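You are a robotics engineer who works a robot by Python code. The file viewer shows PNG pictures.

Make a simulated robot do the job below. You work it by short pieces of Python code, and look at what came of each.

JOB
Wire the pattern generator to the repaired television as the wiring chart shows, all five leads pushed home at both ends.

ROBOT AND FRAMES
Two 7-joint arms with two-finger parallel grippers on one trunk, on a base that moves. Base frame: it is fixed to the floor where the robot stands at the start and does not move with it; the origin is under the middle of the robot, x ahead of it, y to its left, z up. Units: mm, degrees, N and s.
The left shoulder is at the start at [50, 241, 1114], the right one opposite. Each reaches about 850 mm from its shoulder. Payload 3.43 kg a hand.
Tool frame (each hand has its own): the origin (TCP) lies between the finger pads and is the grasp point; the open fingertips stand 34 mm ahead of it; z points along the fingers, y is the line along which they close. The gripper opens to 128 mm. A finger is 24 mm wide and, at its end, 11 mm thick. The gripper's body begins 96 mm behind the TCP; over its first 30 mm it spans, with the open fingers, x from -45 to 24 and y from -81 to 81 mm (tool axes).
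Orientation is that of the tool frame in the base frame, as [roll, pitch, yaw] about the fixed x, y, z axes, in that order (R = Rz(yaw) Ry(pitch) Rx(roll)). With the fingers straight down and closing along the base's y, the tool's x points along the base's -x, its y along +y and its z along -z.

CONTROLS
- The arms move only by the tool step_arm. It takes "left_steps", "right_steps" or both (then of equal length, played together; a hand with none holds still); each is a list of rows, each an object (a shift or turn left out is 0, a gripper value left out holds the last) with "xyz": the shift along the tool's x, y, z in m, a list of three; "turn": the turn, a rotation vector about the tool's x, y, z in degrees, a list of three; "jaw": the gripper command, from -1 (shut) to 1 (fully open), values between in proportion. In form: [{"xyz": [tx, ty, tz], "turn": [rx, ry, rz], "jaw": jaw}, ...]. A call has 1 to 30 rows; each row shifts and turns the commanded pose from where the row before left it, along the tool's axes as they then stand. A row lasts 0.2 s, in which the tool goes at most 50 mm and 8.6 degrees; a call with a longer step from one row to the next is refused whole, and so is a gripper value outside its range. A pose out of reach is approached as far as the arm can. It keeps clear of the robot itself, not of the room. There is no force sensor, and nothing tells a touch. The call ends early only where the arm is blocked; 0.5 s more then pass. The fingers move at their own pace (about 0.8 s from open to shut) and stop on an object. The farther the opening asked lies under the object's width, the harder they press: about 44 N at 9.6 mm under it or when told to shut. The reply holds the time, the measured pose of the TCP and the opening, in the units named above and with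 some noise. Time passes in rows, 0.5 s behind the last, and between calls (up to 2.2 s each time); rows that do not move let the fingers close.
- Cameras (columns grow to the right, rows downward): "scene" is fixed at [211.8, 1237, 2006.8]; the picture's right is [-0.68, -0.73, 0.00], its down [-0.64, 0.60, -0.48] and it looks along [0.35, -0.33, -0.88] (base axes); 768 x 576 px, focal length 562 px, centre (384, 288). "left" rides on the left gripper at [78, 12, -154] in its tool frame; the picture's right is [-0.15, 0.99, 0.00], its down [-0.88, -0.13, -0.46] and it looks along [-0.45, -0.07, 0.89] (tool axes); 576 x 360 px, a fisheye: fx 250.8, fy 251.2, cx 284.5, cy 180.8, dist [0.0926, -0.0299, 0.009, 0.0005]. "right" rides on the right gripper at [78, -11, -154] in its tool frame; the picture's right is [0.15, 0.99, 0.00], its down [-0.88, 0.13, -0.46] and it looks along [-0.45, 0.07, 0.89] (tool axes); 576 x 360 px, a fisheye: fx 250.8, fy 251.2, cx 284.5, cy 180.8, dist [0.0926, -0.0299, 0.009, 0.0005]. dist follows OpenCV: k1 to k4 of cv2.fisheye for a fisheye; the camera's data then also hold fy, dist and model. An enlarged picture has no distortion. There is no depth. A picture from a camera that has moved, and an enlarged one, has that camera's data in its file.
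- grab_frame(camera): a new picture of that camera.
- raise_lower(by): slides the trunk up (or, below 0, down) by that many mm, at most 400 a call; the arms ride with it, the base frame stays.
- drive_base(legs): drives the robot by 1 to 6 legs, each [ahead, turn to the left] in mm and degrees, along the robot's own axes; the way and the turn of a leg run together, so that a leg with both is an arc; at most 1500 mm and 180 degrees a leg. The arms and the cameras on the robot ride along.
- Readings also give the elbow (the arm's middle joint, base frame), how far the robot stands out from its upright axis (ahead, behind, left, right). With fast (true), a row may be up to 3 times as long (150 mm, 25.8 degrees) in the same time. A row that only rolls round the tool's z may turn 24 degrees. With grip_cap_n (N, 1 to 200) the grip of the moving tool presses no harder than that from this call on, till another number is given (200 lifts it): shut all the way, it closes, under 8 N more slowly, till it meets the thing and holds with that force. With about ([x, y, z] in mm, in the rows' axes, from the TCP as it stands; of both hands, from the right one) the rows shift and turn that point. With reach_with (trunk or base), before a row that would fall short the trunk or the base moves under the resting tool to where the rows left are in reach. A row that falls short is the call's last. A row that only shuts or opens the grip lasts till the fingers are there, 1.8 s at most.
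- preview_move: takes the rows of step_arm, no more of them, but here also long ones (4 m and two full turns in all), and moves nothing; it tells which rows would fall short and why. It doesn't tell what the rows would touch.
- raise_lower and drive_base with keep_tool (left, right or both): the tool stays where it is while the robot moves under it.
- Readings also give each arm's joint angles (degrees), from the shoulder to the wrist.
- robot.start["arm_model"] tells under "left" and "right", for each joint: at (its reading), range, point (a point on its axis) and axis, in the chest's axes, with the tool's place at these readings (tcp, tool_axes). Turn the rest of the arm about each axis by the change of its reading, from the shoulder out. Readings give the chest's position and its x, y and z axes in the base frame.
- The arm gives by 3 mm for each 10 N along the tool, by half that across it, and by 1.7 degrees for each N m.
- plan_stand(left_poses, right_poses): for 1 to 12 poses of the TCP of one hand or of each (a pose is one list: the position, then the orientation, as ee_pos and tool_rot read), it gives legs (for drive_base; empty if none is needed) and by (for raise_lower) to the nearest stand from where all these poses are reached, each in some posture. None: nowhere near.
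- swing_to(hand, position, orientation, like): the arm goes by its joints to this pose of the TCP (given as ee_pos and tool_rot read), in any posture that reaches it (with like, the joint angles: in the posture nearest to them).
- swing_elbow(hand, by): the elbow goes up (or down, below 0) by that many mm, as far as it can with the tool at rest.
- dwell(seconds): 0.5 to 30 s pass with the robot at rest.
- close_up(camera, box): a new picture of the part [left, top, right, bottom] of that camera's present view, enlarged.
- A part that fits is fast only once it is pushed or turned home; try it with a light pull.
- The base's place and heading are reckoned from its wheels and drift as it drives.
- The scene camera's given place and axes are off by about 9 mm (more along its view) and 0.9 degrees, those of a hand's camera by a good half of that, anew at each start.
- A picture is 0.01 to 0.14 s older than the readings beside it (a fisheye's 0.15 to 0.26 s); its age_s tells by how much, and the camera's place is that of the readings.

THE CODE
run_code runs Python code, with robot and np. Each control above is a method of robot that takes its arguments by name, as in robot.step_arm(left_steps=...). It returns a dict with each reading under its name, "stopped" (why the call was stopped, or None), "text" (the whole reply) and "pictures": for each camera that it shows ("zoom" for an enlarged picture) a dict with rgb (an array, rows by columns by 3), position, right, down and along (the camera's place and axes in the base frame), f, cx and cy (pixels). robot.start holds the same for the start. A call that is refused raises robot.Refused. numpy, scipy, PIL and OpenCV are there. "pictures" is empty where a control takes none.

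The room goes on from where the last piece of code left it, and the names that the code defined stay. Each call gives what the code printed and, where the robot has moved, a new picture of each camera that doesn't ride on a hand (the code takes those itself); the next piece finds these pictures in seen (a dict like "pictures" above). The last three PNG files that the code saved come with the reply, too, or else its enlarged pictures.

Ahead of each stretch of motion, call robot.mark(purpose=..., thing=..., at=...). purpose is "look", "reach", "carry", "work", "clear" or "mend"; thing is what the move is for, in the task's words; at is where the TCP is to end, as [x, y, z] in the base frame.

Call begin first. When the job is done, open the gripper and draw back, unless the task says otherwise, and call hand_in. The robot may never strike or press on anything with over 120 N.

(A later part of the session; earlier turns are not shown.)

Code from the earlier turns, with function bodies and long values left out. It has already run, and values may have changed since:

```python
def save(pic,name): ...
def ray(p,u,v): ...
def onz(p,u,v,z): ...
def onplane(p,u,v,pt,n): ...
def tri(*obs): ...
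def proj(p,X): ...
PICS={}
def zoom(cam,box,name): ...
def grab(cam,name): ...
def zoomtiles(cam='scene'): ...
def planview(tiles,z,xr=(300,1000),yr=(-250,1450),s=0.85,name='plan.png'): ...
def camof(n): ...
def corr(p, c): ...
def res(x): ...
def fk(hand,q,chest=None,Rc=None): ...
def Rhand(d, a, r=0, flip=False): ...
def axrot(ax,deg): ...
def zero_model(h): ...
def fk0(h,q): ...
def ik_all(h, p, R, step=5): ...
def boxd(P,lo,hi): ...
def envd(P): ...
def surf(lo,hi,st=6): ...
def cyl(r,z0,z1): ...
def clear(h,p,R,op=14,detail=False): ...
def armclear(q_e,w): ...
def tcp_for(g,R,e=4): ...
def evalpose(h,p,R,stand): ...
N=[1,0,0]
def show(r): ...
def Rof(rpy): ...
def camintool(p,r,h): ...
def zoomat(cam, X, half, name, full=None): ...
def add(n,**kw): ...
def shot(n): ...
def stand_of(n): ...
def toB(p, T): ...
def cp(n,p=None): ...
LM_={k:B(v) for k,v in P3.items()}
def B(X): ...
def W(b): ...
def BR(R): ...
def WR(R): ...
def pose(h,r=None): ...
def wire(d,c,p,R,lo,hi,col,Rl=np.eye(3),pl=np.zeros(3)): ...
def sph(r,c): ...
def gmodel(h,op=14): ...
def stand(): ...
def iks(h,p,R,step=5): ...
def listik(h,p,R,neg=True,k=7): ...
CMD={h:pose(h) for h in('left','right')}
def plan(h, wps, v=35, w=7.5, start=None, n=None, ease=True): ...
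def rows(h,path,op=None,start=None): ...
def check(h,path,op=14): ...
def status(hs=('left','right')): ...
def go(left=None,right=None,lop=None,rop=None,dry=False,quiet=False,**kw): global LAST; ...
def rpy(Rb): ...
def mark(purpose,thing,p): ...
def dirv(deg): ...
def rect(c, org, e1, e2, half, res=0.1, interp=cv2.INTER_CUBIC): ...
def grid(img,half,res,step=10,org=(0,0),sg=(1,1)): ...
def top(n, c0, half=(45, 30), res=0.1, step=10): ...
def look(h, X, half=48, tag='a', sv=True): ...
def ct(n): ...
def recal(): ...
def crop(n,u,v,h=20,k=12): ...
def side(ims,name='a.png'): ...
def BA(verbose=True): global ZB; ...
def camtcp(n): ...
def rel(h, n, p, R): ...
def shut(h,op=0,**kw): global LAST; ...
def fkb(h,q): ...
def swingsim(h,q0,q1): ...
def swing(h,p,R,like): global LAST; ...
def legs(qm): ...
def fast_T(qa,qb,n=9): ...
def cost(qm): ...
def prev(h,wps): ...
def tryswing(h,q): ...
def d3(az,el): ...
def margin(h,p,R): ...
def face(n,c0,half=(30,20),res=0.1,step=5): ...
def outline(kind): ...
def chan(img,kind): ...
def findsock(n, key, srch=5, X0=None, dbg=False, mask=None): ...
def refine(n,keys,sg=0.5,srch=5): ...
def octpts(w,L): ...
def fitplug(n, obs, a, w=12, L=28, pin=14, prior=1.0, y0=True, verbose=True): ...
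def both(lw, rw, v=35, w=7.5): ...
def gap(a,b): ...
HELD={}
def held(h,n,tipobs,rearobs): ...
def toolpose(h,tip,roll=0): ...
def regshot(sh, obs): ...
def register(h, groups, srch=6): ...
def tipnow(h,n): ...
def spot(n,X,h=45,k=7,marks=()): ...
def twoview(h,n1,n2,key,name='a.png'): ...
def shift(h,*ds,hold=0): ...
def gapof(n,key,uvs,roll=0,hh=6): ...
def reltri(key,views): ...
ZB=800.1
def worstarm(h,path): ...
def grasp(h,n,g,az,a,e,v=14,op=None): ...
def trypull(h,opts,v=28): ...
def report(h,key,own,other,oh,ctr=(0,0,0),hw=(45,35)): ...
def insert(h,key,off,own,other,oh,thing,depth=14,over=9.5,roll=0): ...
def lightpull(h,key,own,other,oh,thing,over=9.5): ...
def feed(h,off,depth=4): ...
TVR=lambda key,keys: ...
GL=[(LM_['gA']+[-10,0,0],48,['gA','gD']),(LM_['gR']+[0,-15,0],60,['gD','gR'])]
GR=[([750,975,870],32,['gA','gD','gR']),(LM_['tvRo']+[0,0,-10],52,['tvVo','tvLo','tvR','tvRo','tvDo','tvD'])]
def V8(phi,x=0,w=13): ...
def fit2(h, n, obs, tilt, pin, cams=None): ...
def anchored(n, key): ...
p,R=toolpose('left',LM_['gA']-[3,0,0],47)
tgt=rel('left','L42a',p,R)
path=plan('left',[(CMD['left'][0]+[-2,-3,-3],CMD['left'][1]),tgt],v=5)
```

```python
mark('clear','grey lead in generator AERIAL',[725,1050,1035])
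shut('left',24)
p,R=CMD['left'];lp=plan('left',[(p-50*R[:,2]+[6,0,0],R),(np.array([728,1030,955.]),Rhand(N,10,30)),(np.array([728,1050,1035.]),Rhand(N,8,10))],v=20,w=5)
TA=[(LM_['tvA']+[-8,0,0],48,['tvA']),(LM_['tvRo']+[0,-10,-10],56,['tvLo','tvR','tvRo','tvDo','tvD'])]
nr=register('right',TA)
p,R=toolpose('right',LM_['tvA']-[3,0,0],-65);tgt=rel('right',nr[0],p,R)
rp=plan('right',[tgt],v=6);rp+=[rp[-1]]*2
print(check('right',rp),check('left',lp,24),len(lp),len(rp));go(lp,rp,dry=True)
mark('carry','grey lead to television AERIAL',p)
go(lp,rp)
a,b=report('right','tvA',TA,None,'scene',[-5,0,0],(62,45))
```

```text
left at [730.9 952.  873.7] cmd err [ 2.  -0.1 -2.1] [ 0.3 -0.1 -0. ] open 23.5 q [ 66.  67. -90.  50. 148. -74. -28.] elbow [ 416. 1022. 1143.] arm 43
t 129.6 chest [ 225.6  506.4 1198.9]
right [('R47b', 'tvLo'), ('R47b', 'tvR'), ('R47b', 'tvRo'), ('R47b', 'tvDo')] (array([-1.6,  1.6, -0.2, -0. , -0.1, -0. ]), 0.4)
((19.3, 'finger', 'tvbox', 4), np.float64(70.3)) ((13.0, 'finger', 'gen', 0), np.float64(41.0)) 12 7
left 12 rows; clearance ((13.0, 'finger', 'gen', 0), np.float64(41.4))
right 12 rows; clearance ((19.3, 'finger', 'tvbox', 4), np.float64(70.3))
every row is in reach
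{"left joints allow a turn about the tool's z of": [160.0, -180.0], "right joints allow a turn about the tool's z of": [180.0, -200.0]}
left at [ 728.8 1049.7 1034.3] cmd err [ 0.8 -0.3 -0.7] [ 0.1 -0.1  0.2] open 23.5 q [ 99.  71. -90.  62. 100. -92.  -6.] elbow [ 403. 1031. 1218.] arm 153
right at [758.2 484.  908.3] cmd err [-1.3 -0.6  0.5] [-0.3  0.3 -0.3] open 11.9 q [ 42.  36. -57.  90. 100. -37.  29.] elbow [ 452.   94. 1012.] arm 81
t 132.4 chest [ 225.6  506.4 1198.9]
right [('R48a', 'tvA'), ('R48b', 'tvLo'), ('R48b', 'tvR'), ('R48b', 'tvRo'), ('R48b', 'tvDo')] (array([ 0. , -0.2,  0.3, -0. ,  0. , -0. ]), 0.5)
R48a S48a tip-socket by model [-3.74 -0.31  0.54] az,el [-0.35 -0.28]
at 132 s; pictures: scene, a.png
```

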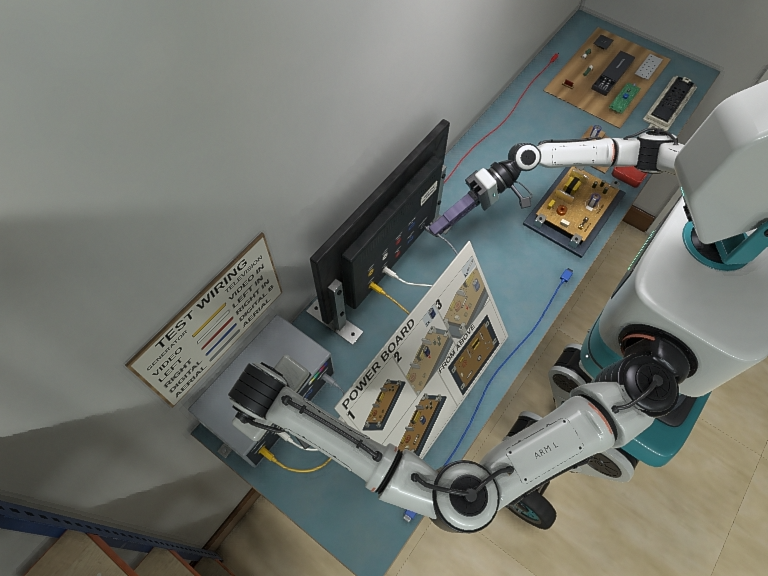

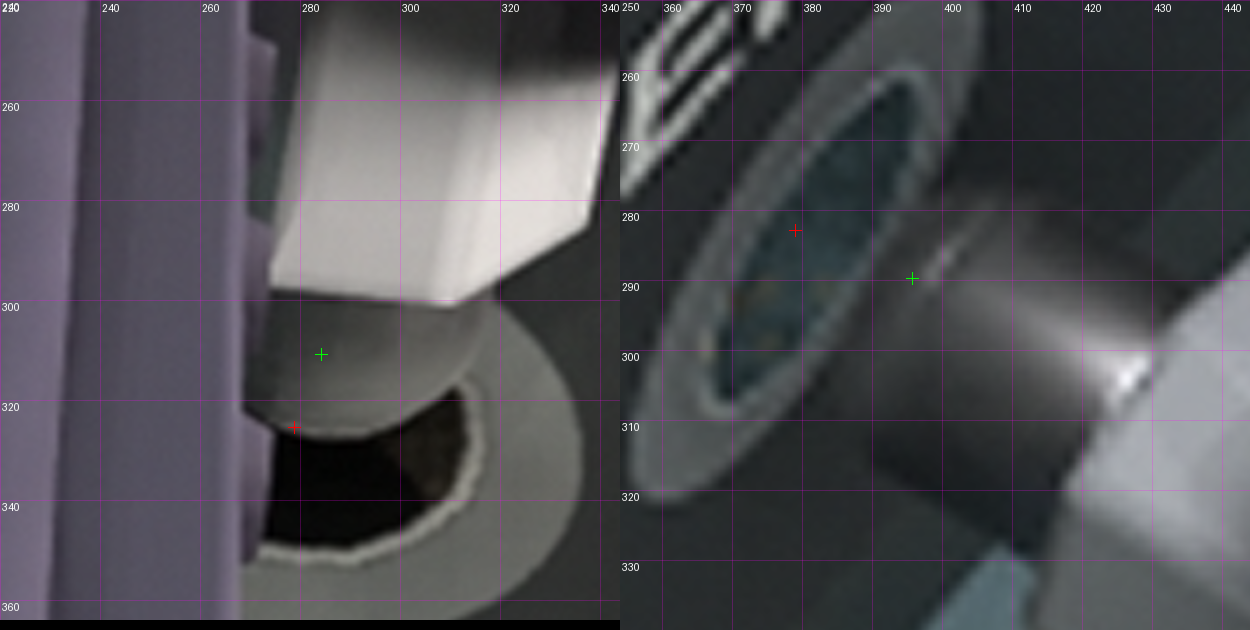

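```python
old=HELD['right']
fit2('right','R48a',[('R48a',V8(-22.5),274,297.5),('R48a',V8(22.5),311,301.5),('R48a',V8(67.5),337.5,285),('S48a',V8(67.5),432,295.5),('S48a',V8(112.5),417.5,320)],18,9,{'S48a':anchored('S48a','tvA')})
off=tipnow('right','R48a')-LM_['tvA'];print(off)
off=(off+np.array([-3.74,-0.31,0.54]))/2
res_=insert('right','tvA',off,TA,None,'scene','grey lead into television AERIAL',depth=9)
```

```text
right tip [797.32 510.83 894.08] in tool [-25.6    0.27  41.29] roll,pitch,yaw [-1.27  1.21 -0.21] res [-0.6  0.1  0.2 -0.1  0.2 -0.2 -0.1  0.3 -0.  -0.6]
[-3.3  0.5  0.3]
right [('R48a', 'tvA'), ('R48b', 'tvLo'), ('R48b', 'tvR'), ('R48b', 'tvRo'), ('R48b', 'tvDo')] (array([ 0. , -0.2,  0.3,  0. ,  0. , -0. ]), 0.5)
{"right joints allow a turn about the tool's z of": [180.0, -200.0]}
right at [764.8 483.2 908.9] cmd err [-2.1 -1.3  1.5] [-0.1 -0.1  0.1] open 11.9 q [ 42.  35. -56.  88. 102. -38.  26.] elbow [ 455.   98. 1012.] arm 81
t 133.9 chest [ 225.9  505.7 1198.7]
right [('R49a', 'tvA'), ('R49b', 'tvLo'), ('R49b', 'tvR'), ('R49b', 'tvRo'), ('R49b', 'tvDo')] (array([ 0.4,  0.8,  0.9, -0.1, -0.2, -0. ]), 1.2)
R49a S49a tip-socket by model [ 2.05  0.43 -0.13] az,el [ 1.47 -0.72]
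{"right joints allow a turn about the tool's z of": [180.0, -190.0]}
right at [772.9 482.4 907.9] cmd err [-8.5 -2.1  0.5] [-0.   0.5  1. ] open 11.9 q [ 43.  33. -55.  84. 103. -41.  24.] elbow [ 461.  105. 1010.] arm 81
t 135.1 chest [ 223.   506.6 1198.9]
right [('R50b', 'tvLo'), ('R50b', 'tvR'), ('R50b', 'tvRo'), ('R50b', 'tvDo'), ('R50b', 'tvD')] (array([-0. , -0.2,  0.7, -0.1, -0.1, -0.1]), 1.0)
R50a S50a tip-socket by model [ 9.48  0.57 -0.1 ] az,el [ 2.35 -0.98]
at 135 s; pictures: scene, fed.png, a.png, pushed.png
```

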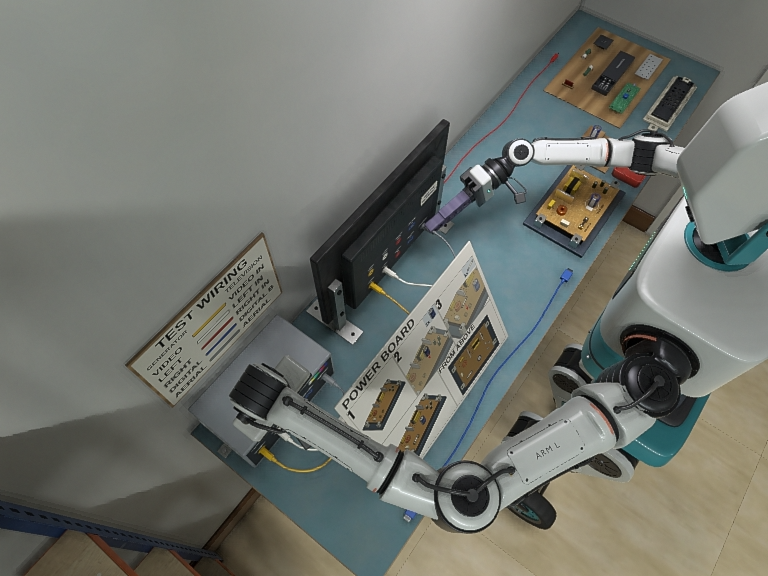

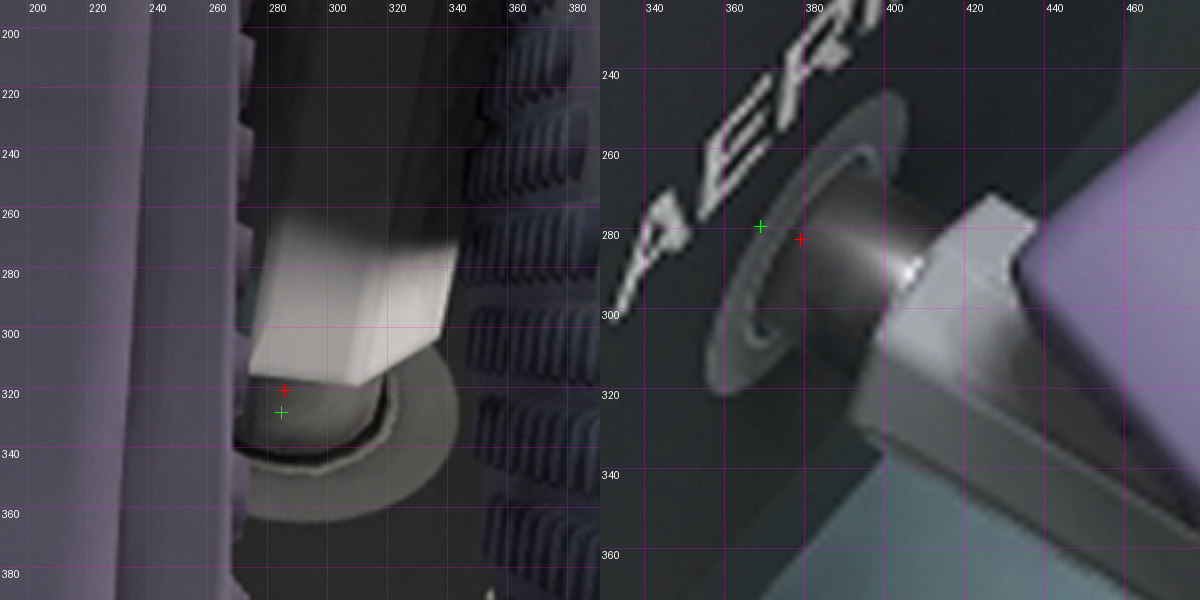

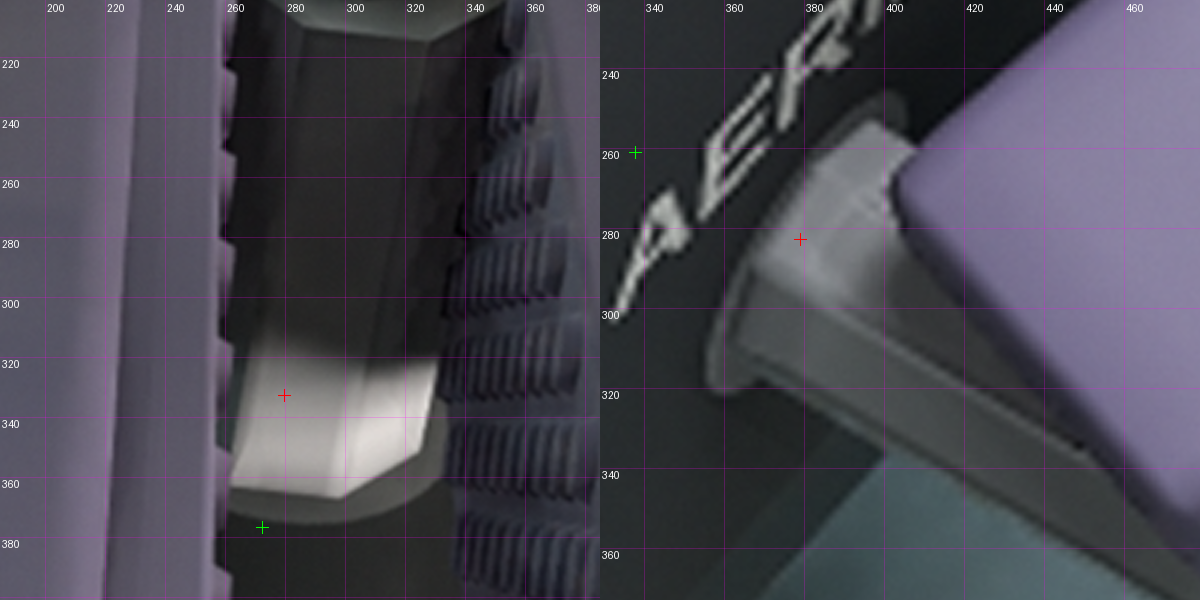

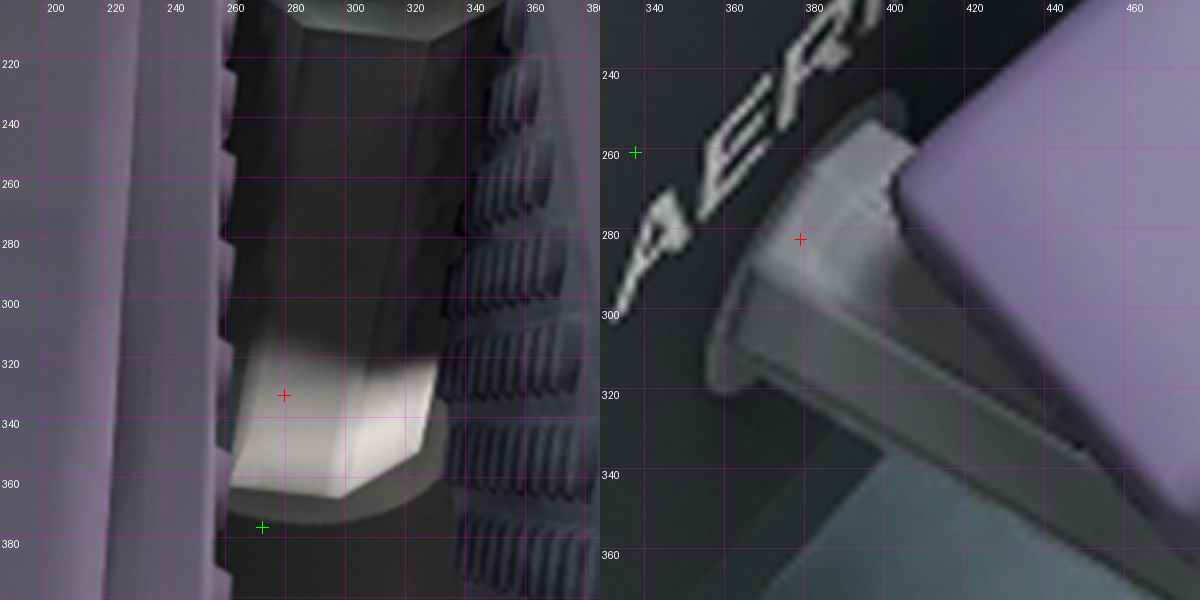

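```python
a,b=lightpull('right','tvA',TA,None,'scene','grey lead in television AERIAL')
print('back edge',[onz(cp('L5b'),u,v,ZB) for u,v in[(0,447),(90,515)]],[onz(cp('S0red'),u,v,ZB) for u,v in[(150,425),(530,5)]])
print('red tip',onz(cp('L5b'),139,370,ZB+6),onz(cp('L5b'),8,247,ZB+6),'panel corner',tri((cp('L5b'),196,413),(cp('R1mid'),107,474)))
rs=[]
for az in(50,55,60,65,70,75):
    for a_ in(18,24,30):
        for r in(0,7):
            R=Rhand(dirv(az),a_,r);p=tcp_for([864,356,ZB+6],R,6-12*np.sin(np.radians(a_))-0.5-r*0.3)
            c=clear('right',p,R,30);print(az,a_,r,c[:2],margin('right',p,R))
```

```text
{"right joints allow a turn about the tool's z of": [180.0, -200.0]}
right at [771.4 484.2 908.3] cmd err [ 0.9 -0.4  0.9] [ 0.2 -0.3 -0.3] open 11.9 q [ 42.  34. -55.  87. 102. -38.  26.] elbow [ 457.  101. 1012.] arm 80
t 136.0 chest [ 226.1  507.2 1199.2]
right [('R51b', 'tvLo'), ('R51b', 'tvR'), ('R51b', 'tvRo'), ('R51b', 'tvDo'), ('R51b', 'tvD')] (array([-1.1,  0.2,  0.1,  0.1, -0.1, -0. ]), 1.0)
R51a S51a tip-socket by model [ 8.69 -0.23 -0.03] az,el [ 1.24 -0.42]
back edge [array([918.2, 376.7, 800.1]), array([917.8, 405.8, 800.1])] [array([915.4, 221.1, 800.1]), array([ 917.7, -431. ,  800.1])]
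red tip [865.  383.2 806.1] [862.6 342.7 806.1] panel corner (array([832.1, 392.4, 846.7]), [0.4, 0.4])
50 18 0 [(3.1, 'body', 'wall'), (12.4, 'finger', 'panel')] 47
50 18 7 [(5.4, 'body', 'panel'), (12.0, 'finger', 'panel')] 49
50 24 0 [(12.0, 'body', 'wall'), (13.3, 'finger', 'panel')] 52
50 24 7 [(13.1, 'finger', 'panel'), (20.2, 'body', 'panel')] 54
50 30 0 [(13.8, 'finger', 'panel'), (20.9, 'body', 'wall')] 56
50 30 7 [(14.2, 'finger', 'panel'), (25.8, 'finger', 'postR')] 58
55 18 0 [(-2.4, 'body', 'wall'), (13.7, 'finger', 'panel')] 46
55 18 7 [(8.8, 'body', 'panel'), (11.6, 'body', 'wall')] 49
55 24 0 [(5.6, 'body', 'wall'), (14.6, 'finger', 'panel')] 51
55 24 7 [(14.7, 'finger', 'panel'), (19.5, 'body', 'wall')] 54
55 30 0 [(13.5, 'body', 'wall'), (15.1, 'finger', 'panel')] 55
55 30 7 [(15.7, 'finger', 'panel'), (27.2, 'body', 'wall')] 57
60 18 0 [(-7.4, 'body', 'wall'), (15.2, 'finger', 'panel')] 45
60 18 7 [(7.3, 'body', 'wall'), (12.6, 'body', 'panel')] 49
60 24 0 [(-0.5, 'body', 'wall'), (16.0, 'finger', 'panel')] 50
60 24 7 [(14.1, 'body', 'wall'), (16.5, 'finger', 'panel')] 54
60 30 0 [(6.4, 'body', 'wall'), (16.5, 'finger', 'panel')] 54
60 30 7 [(17.3, 'finger', 'panel'), (20.8, 'body', 'wall')] 57
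65 18 0 [(-12.0, 'body', 'wall'), (16.9, 'finger', 'panel')] 44
65 18 7 [(3.3, 'body', 'wall'), (16.6, 'body', 'panel')] 49
65 24 0 [(-6.1, 'body', 'wall'), (17.6, 'finger', 'panel')] 48
65 24 7 [(9.1, 'body', 'wall'), (18.4, 'finger', 'panel')] 53
65 30 0 [(-0.3, 'body', 'wall'), (17.9, 'finger', 'panel')] 52
65 30 7 [(14.6, 'body', 'wall'), (19.1, 'finger', 'panel')] 56
70 18 0 [(-16.1, 'body', 'wall'), (18.8, 'finger', 'panel')] 42
70 18 7 [(-0.3, 'body', 'wall'), (19.2, 'finger', 'panel')] 48
70 24 0 [(-11.4, 'body', 'wall'), (19.3, 'finger', 'panel')] 46
70 24 7 [(4.3, 'body', 'wall'), (20.2, 'finger', 'panel')] 52
70 30 0 [(-6.7, 'body', 'wall'), (19.5, 'finger', 'panel')] 48
70 30 7 [(8.7, 'body', 'wall'), (20.8, 'finger', 'panel')] 55
75 18 0 [(-19.7, 'body', 'wall'), (20.7, 'finger', 'panel')] 38
75 18 7 [(-3.5, 'body', 'wall'), (21.3, 'finger', 'panel')] 47
75 24 0 [(-16.1, 'body', 'wall'), (21.2, 'finger', 'panel')] 40
75 24 7 [(-0.1, 'body', 'wall'), (22.1, 'finger', 'panel')] 51
75 30 0 [(-12.5, 'body', 'wall'), (21.2, 'finger', 'panel')] 42
75 30 7 [(3.2, 'body', 'wall'), (22.6, 'finger', 'panel')] 54
at 136 s; pictures: scene, a.png
```

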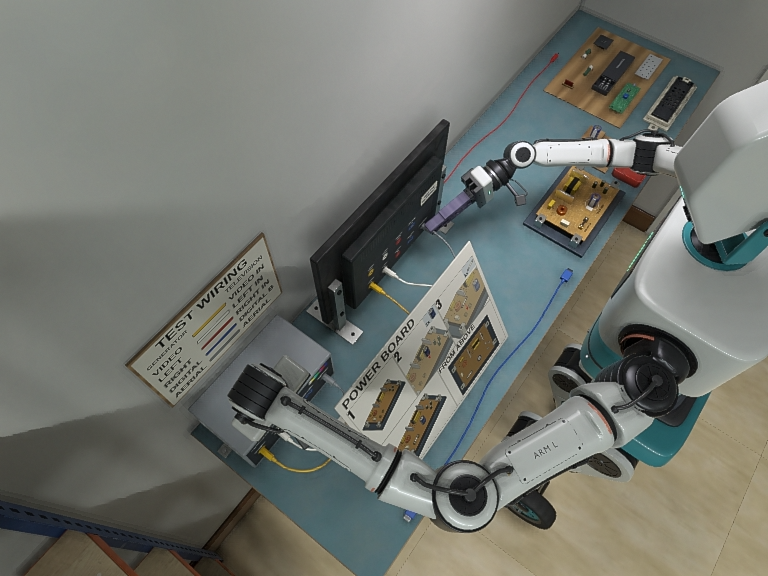

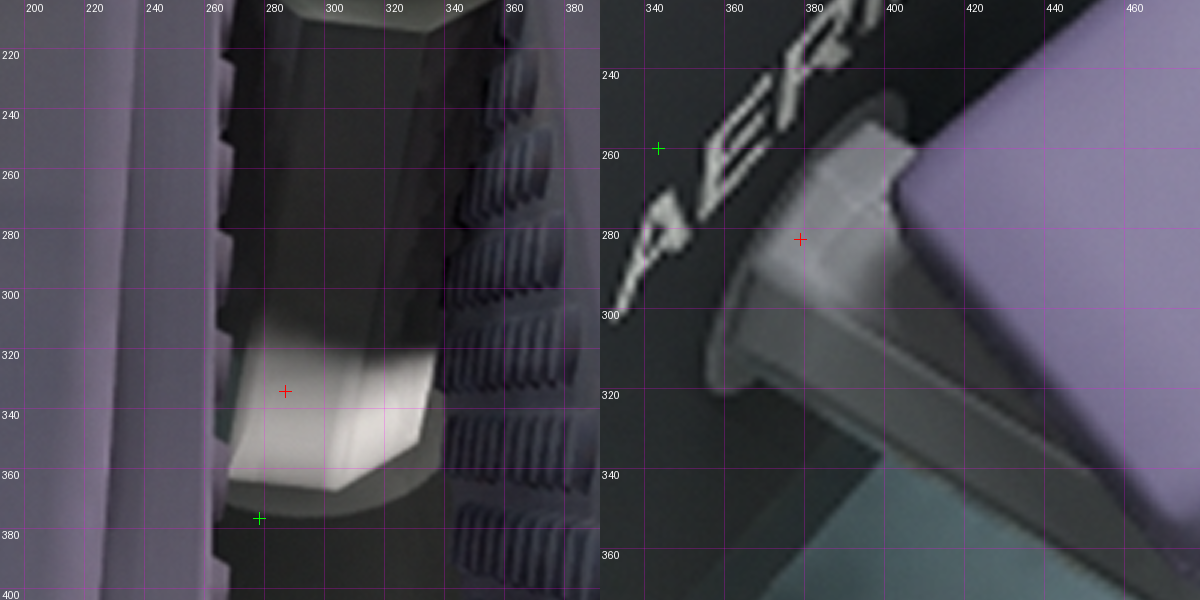

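```python
Rr_=Rhand(dirv(55),24,3);gr=np.array([866.2,359.6,ZB+6]);pr_=tcp_for(gr,Rr_,-0.4)
print(clear('right',pr_,Rr_,35),check('right',[(pr_,Rr_)],35));listik('right',pr_,Rr_,k=5)
p,R=CMD['right']
rp=plan('right',[(p-50*R[:,2],R),(np.array([745,370,950.]),Rhand(dirv(15),20,-35)),(np.array([800,315,920.]),Rhand(dirv(45),24,-5)),(pr_-45*Rr_[:,2],Rr_)],v=28,w=6.5)
go(right=rp,rop=35,dry=True);print(worstarm('right',rp))
```

```text
[(9.2, 'body', 'wall'), (9.8, 'finger', 'panel'), (21.1, 'finger', 'postR')] ((9.2, 'body', 'wall', 0), np.float64(-0.0))
    [ 100.  -21.  146.   63.  -98.  -48. -100.] elb [ 566.  360. 1232.] arm 73
    [  85.   27. -111.   63.  105.  -44.  -26.] elb [ 553.  137. 1168.] arm 73
    [ 65.  27. -72.  63.  75. -62. -26.] elb [ 530.  135. 1086.] arm 73
    [ 50. -22.  36.  63. -18. -89. -74.] elb [ 507.  365. 1022.] arm 73
    [ 46.  10. -22.  63.  37. -84. -41.] elb [504. 214. 999.] arm 73
    [ 43.  -5.   4.  63.  12. -90. -55.] elb [499. 286. 989.] arm 64
right 17 rows; clearance ((12.5, 'finger', 'tvbox', 0), np.float64(41.1))
every row is in reach
[(14, 105), (18, 122), (24, 167), (28, 163), (36, 155), (45, 139), (51, 127), (56, 108), (63, 89)]
at 136 s; pictures: scene
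```

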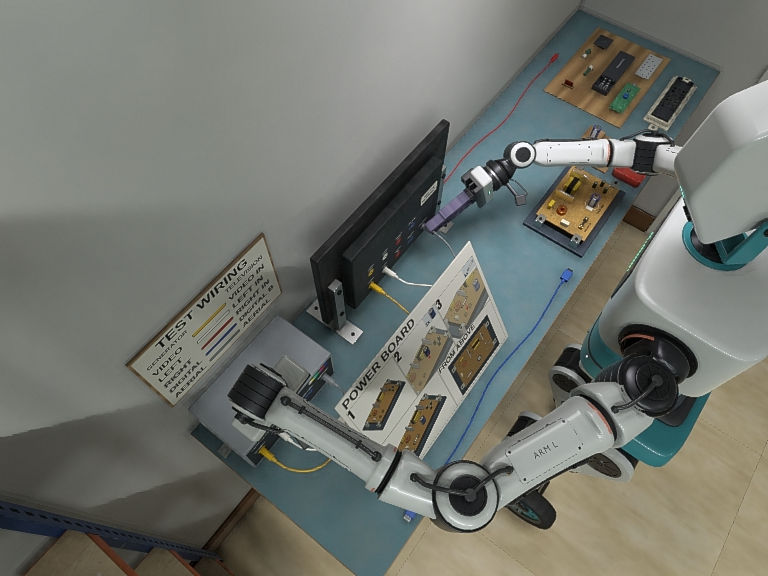

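```python
mark('clear','grey lead in television AERIAL',p-50*R[:,2])
shut('right',26)
mark('reach','red lead, left plug',pr_)
go(right=rp+[rp[-1]],rop=35)
n=look('right',gr,56);print(n,camtcp(n)[0]);top(n,[866,365,ZB+6],(60,55),0.14).save('a.png');save(PICS[shot(n)],'b.png')
```

```text
right at [771.  483.  907.4] cmd err [ 0.5 -1.5  0. ] [ 0.1 -0.   0. ] open 25.9 q [ 43.  34. -56.  87. 102. -39.  26.] elbow [ 457.  104. 1008.] arm 79
t 137.0 chest [ 225.8  506.9 1199.2]
{"right joints allow a turn about the tool's z of": [200.0, -150.0]}
right at [843.9 335.  879.8] cmd err [-0.6 -0.4  1.3] [-0.2 -0.2  0. ] open 34.5 q [ 68.  32. -71.  71.  76. -67. -22.] elbow [ 522.  109. 1097.] arm 90
t 140.8 chest [ 225.9  506.8 1199. ]
R52a [844.7 334.4 879.1]
at 141 s; pictures: scene, R52a.png, a.png, b.png
```

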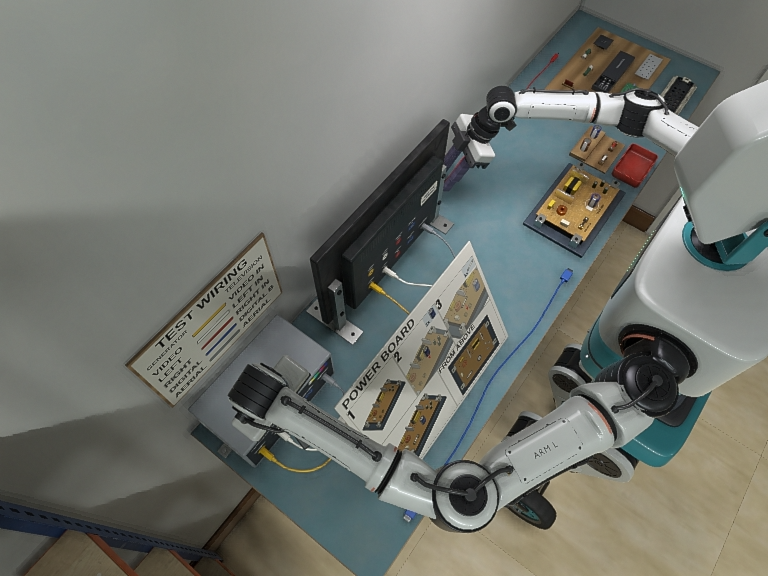

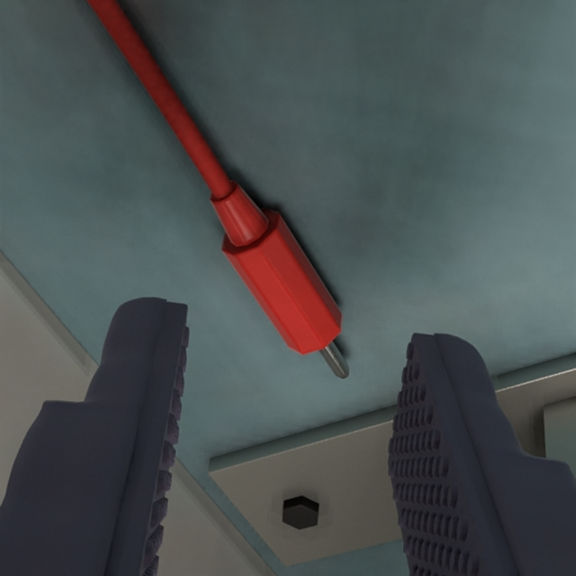

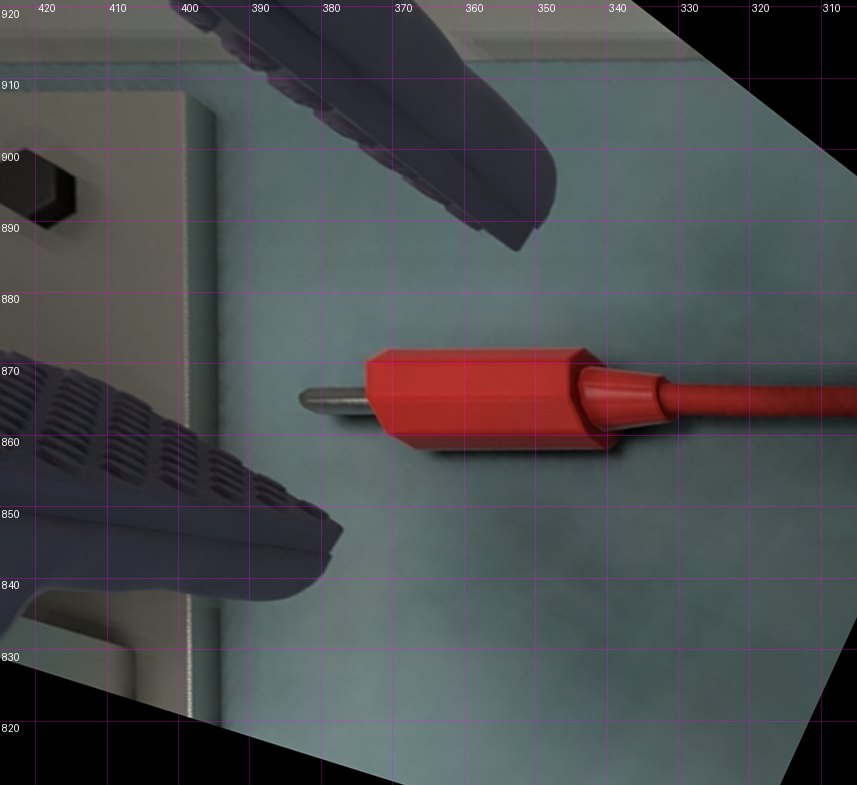

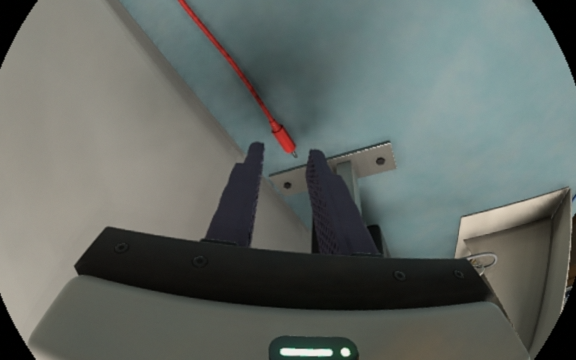

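```python
gr=np.array([867.6,358.8,ZB+6]);pr_=tcp_for(gr,Rr_,-0.2);t=rel('right','R52a',pr_,Rr_);t[0][2]=pr_[2]-0.3
print(clear('right',pr_,Rr_,35),t[0])
go(right=plan('right',[t],v=12))
shut('right');go(right=shift('right',[0,0,0]),quiet=True)
n=look('right',gr,48);print(n)
```

```text
[(7.8, 'body', 'wall'), (10.6, 'finger', 'panel'), (20.1, 'finger', 'wall')] [858.2 349.2 837. ]
{"right joints allow a turn about the tool's z of": [200.0, -140.0]}
right at [858.7 349.2 839.3] cmd err [ 0.5 -0.1  2.3] [-0.3 -0.2 -0. ] open 34.5 q [ 65.  27. -71.  63.  75. -62. -26.] elbow [ 531.  133. 1082.] arm 72
t 142.3 chest [ 225.8  506.9 1199. ]
right at [857.3 349.3 840.4] cmd err [-0.9  0.1  3.4] [-0.2 -0.4  0. ] open 10.6 q [ 65.  27. -71.  63.  75. -62. -26.] elbow [ 532.  136. 1084.] arm 73
t 143.1 chest [ 225.5  506.7 1199.3]
{"right joints allow a turn about the tool's z of": [200.0, -140.0]}
R53a
at 143 s; pictures: scene, R53a.png
```

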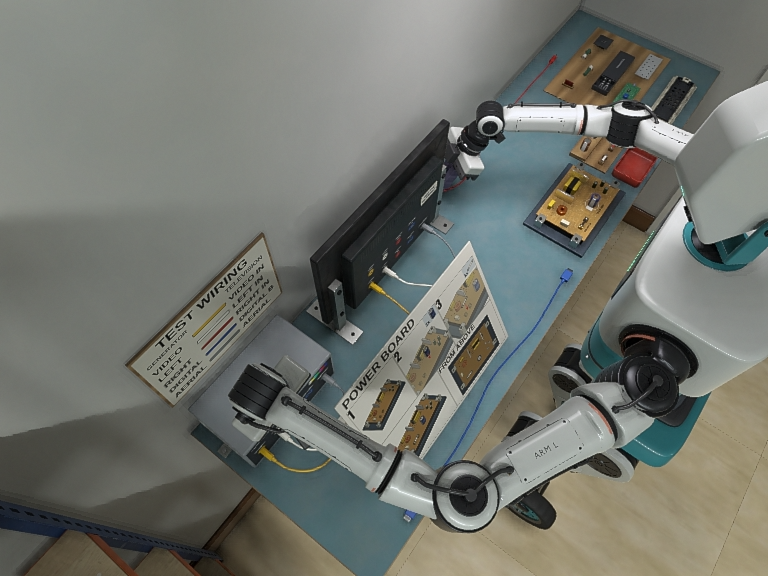

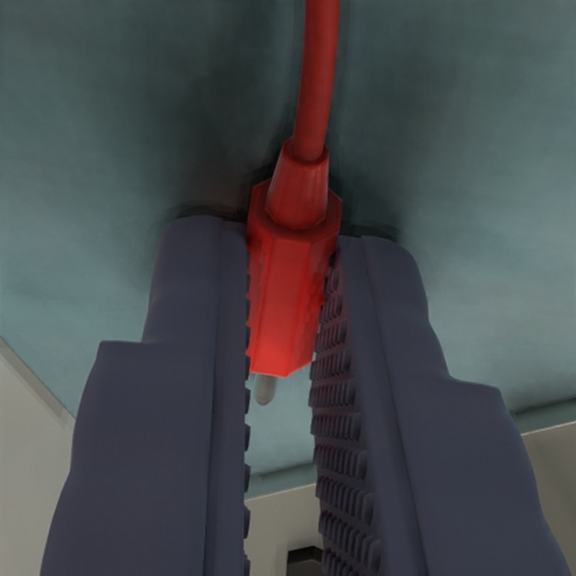

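```python
p,R=CMD['right'];Rs=Rhand(dirv(70),24,0);ps=tcp_for([683,456,ZB+6],Rs,-1.5)
rp=plan('right',[(p-45*R[:,2],R),(np.array([780,305,885.]),Rhand(dirv(55),24,2)),(np.array([675,350,875.]),Rhand(dirv(62),24)),(ps+[0,4,22],Rs),(ps,Rs)],v=24)
print(ps);go(right=rp,dry=True);print(worstarm('right',rp))
mark('carry','red lead, left plug out from the wall',ps)
go(right=rp)
n=look('right',[683,456,ZB+6],60);print(n)
```

```text
[678.1 442.4 838.5]
right 17 rows; clearance ((11.0, 'body', 'wall', 0), np.float64(2.5))
every row is in reach
[(64, 77), (58, 95), (37, 130), (25, 154), (26, 169), (33, 166), (31, 160), (28, 142), (25, 138)]
{"right joints allow a turn about the tool's z of": [220.0, -170.0]}
right at [677.9 441.9 841.6] cmd err [-0.2 -0.5  3.1] [ 0.3 -0.5 -0.2] open 10.6 q [ 59.  37. -77. 104.  67. -65.  -7.] elbow [ 494.   90. 1065.] arm 133
t 147.2 chest [ 225.5  505.2 1196.6]
R54a
at 147 s; pictures: scene, R54a.png
```

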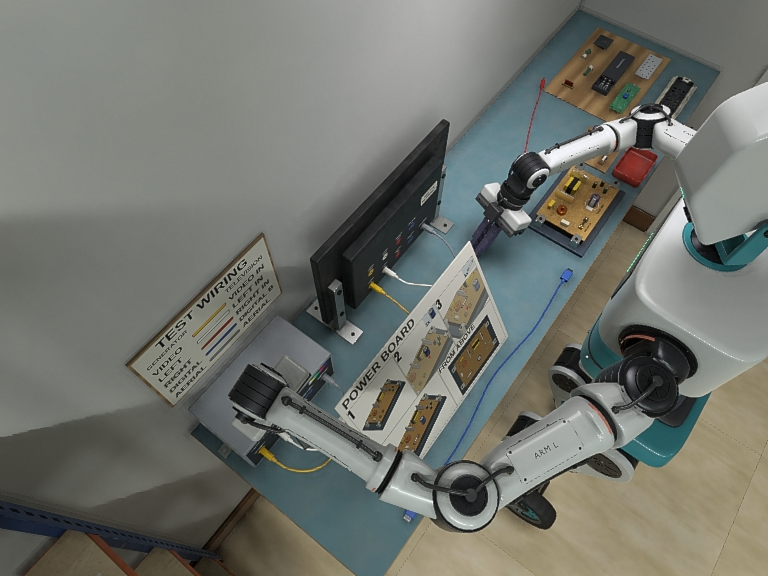

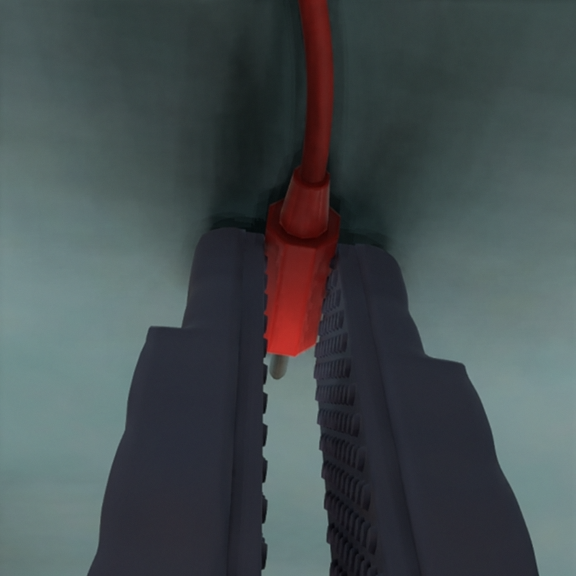

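```python
mark('clear','red lead, left plug',CMD['right'][0]+[-10,-40,100])
shut('right',30)
p,R=CMD['right'];pl,Rl=CMD['left']
Rw_=[(p-60*R[:,2],R),(np.array([690,290,990.]),Rhand(dirv(20),20)),(np.array([740,130,1010.]),Rhand(dirv(-45),18)),(np.array([770,50,1000.]),Rhand(dirv(-85),18))]
Lw=[(pl+[0,-5,15],Rl),(np.array([715,960,1100.]),Rhand(dirv(20),8,5)),(np.array([705,740,1125.]),Rhand(dirv(55),10)),(np.array([685,520,1120.]),Rhand(dirv(78),10))]
a,b=both(Lw,Rw_,v=36);go(a,b,lop=50,dry=True);print(worstarm('right',b))
mark('reach','red lead, left plug',[680,450,840])
go(a,b,lop=50)
n=look('left',[680,455,ZB],60);print(n)
top(n,[685,460,ZB+6],(110,70),0.22,20).save('a.png')
n2=look('scene',[830,-100,ZB],60)
```

```text
right at [679.1 440.9 838.6] cmd err [ 1.1 -1.5  0.1] [-0.  -0.  -0.4] open 29.6 q [ 59.  36. -77. 103.  67. -66.  -7.] elbow [ 491.   91. 1064.] arm 131
t 148.0 chest [ 225.8  506.7 1196.9]
left 25 rows; clearance ((23.2, 'finger', 'card', 21), np.float64(198.3))
right 25 rows; clearance ((68.0, 'body', 'wall', 24), np.float64(18.8))
every row is in reach
[(26, 144), (28, 160), (39, 182), (69, 202), (115, 219), (125, 226), (133, 227), (143, 216), (189, 193), (123, 170), (128, 146), (121, 121), (105, 105)]
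{"left joints allow a turn about the tool's z of": [320.0, -50.0], "right joints allow a turn about the tool's z of": [70.0, -270.0]}
left at [ 687.   520.6 1119.7] cmd err [ 2.   0.6 -0.3] [ 0.1 -0.1 -0.1] open 49.6 q [ 114.    7.  -95.   77.  108. -102.  148.] elbow [ 564.  758. 1325.] arm 142
right at [ 768.4   50.6 1001.1] cmd err [-1.6  0.6  1.1] [-0.1 -0.  -0. ] open 29.6 q [  78.   49.  -64.   74.   59. -108.  101.] elbow [ 480.   39. 1164.] arm 107
t 153.6 chest [ 226.2  506.3 1199.3]
L55a
at 154 s; pictures: scene, L55a.png, a.png, S55a.png
```

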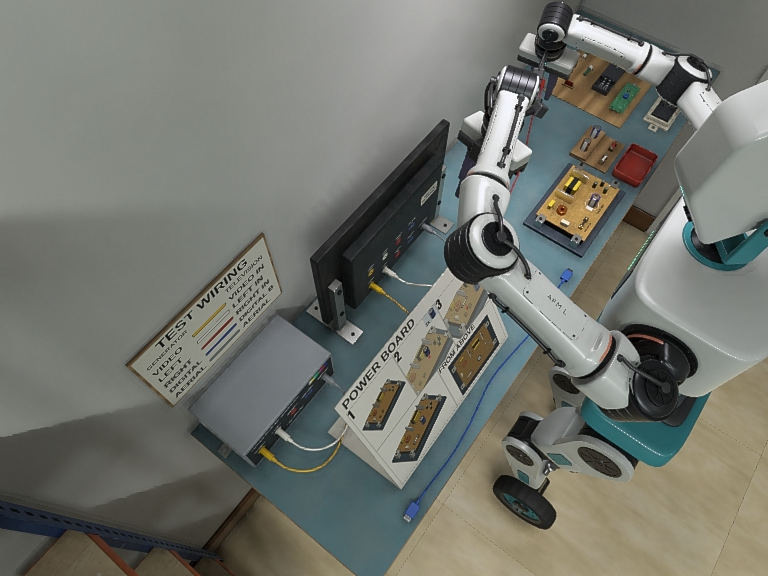

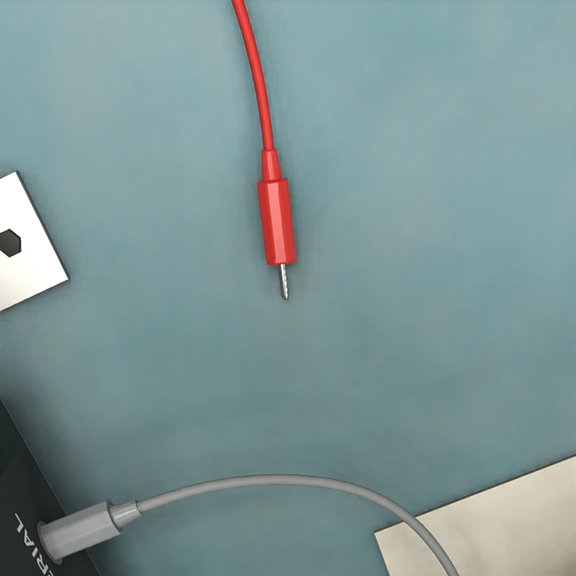

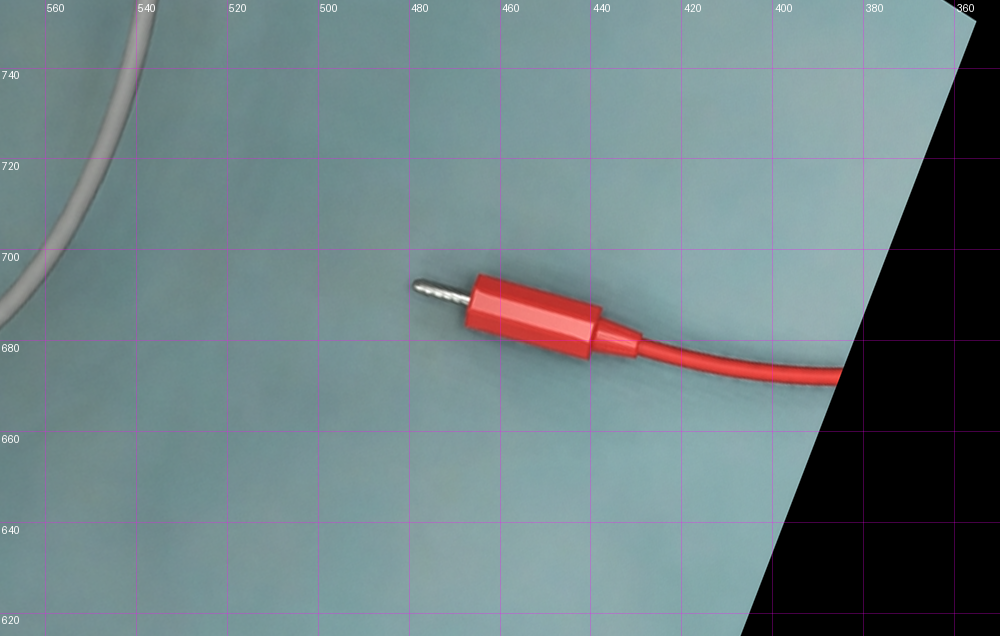

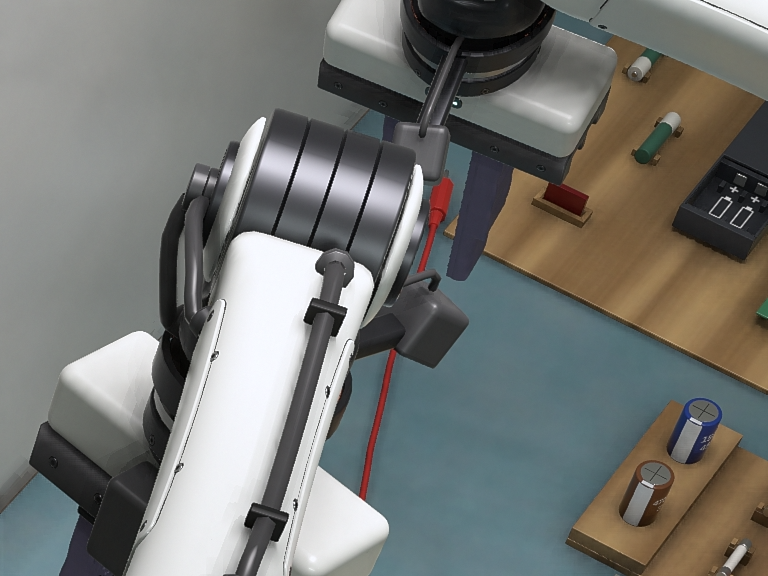

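```python
Rp=Rhand(dirv(75),10);g=np.array([684.5,448,ZB+6]);pp=tcp_for(g,Rp,2.8)
print(clear('left',pp,Rp,26));listik('left',pp,Rp,k=4)
path=plan('left',[(np.array([680,445,1060.]),Rp),(pp-55*Rp[:,2],Rp)],v=32)
go(left=path,lop=26,dry=True)
mark('reach','red lead, left plug',pp)
go(left=path+[path[-1]],lop=26)
n=look('left',g,48);print(n,camtcp(n)[0]);top(n,[685,450,ZB+6]).save('a.png')
```

```text
[(47.3, 'body', 'tvbox'), (53.1, 'body', 'postR'), (68.1, 'body', 'panel')]
    [ 103.  -21. -140.   65.  125.  -59.  145.] elb [ 559.  617. 1247.] arm 78
    [  88.  -10. -114.   65.   93.  -77.  151.] elb [ 581.  668. 1179.] arm 33
    [ 69.  -7. -86.  65.  64. -95. 148.] elb [ 566.  683. 1093.] arm 0
    [  52.  -12.  -59.   65.   31. -109.  135.] elb [ 520.  658. 1022.] arm 8
left 10 rows; clearance ((52.1, 'body', 'tvbox', 6), np.float64(55.3))
every row is in reach
{"left joints allow a turn about the tool's z of": [320.0, -20.0]}
left at [682.8 434.6 887.9] cmd err [ 2.2  1.1 -3.1] [ 0.1 -0.  -0.2] open 25.5 q [  92.  -10. -108.   66.   95.  -82.  151.] elbow [ 579.  667. 1202.] arm 66
t 156.1 chest [ 224.9  506.3 1197.9]
L56a [684.1 433.2 887.4]
at 156 s; pictures: scene, L56a.png, a.png
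```

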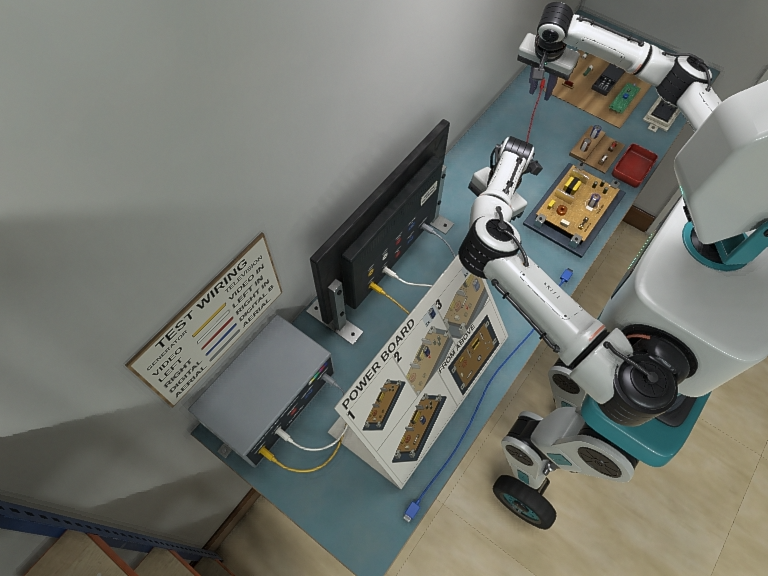

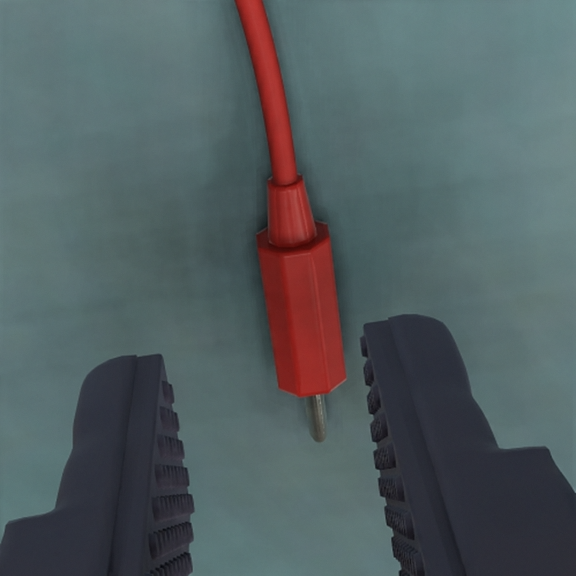

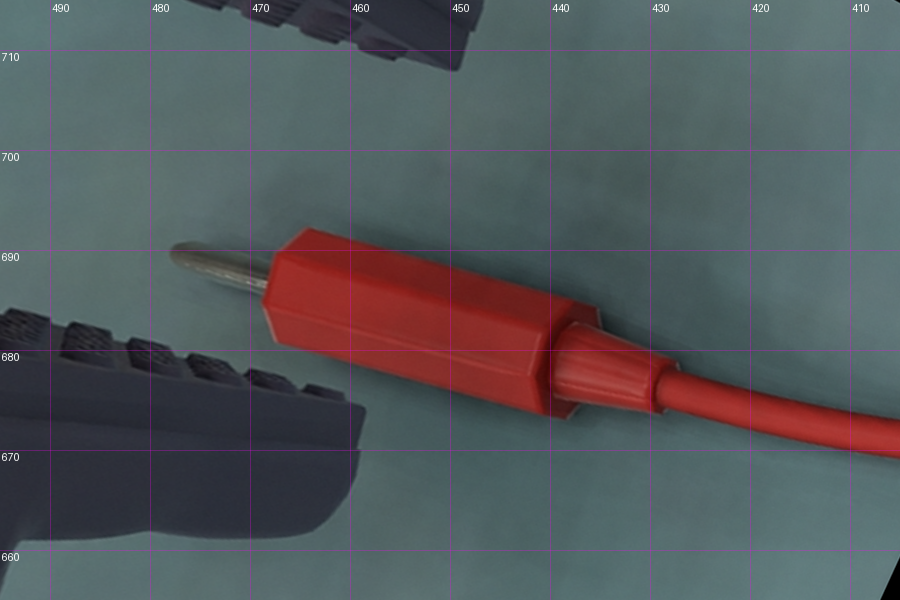

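```python
grasp('left','L56a',[681.5,448.1,ZB+6],74.7,10,1.6,v=16)
shut('left')
p,R=CMD['left']
lp=plan('left',[(p+[0,-3,70],R),(np.array([715,470,1060.]),Rhand(dirv(76),10)),(np.array([728,565,1130.]),Rhand(dirv(78),10))],v=26)
go(left=lp,dry=True)
mark('carry','red lead, drawn along until its tail is in reach',lp[-1][0])
go(left=lp)
n=look('right',[800,30,ZB],70);print(n)
top(n,[800,30,ZB+6],(110,70),0.22,20).save('a.png')
n=look('left',CMD['left'][0]+32*CMD['left'][1][:,2],40)
```

```text
target [676.5 443.  838. ] [680.  442.7 838. ]
{"left joints allow a turn about the tool's z of": [320.0, -20.0]}
left at [679.4 443.3 835.5] cmd err [ 2.9  0.3 -2.5] [ 0.3  0.  -0.1] open 25.5 q [  87.  -10. -113.   66.   91.  -78.  152.] elbow [ 580.  674. 1176.] arm 30
t 157.5 chest [ 226.2  505.9 1200.5]
left at [679.2 443.4 835.6] cmd err [ 2.7  0.4 -2.4] [-0.  -0.3 -0.1] open 10.7 q [  87.   -9. -113.   66.   91.  -77.  152.] elbow [ 582.  670. 1176.] arm 31
t 158.3 chest [ 226.2  505.9 1200.5]
left 15 rows; clearance ((34.1, 'body', 'tvbox', 5), np.float64(15.3))
every row is in reach
{"left joints allow a turn about the tool's z of": [310.0, -50.0]}
left at [ 729.4  565.3 1128.6] cmd err [ 1.4  0.3 -1.4] [-0.   0.  -0.1] open 10.7 q [ 114.   11.  -96.   71.  106. -103.  139.] elbow [ 567.  779. 1321.] arm 136
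t 161.7 chest [ 226.2  506.1 1200.2]
R57a
at 162 s; pictures: scene, R57a.png, a.png, L57a.png
```

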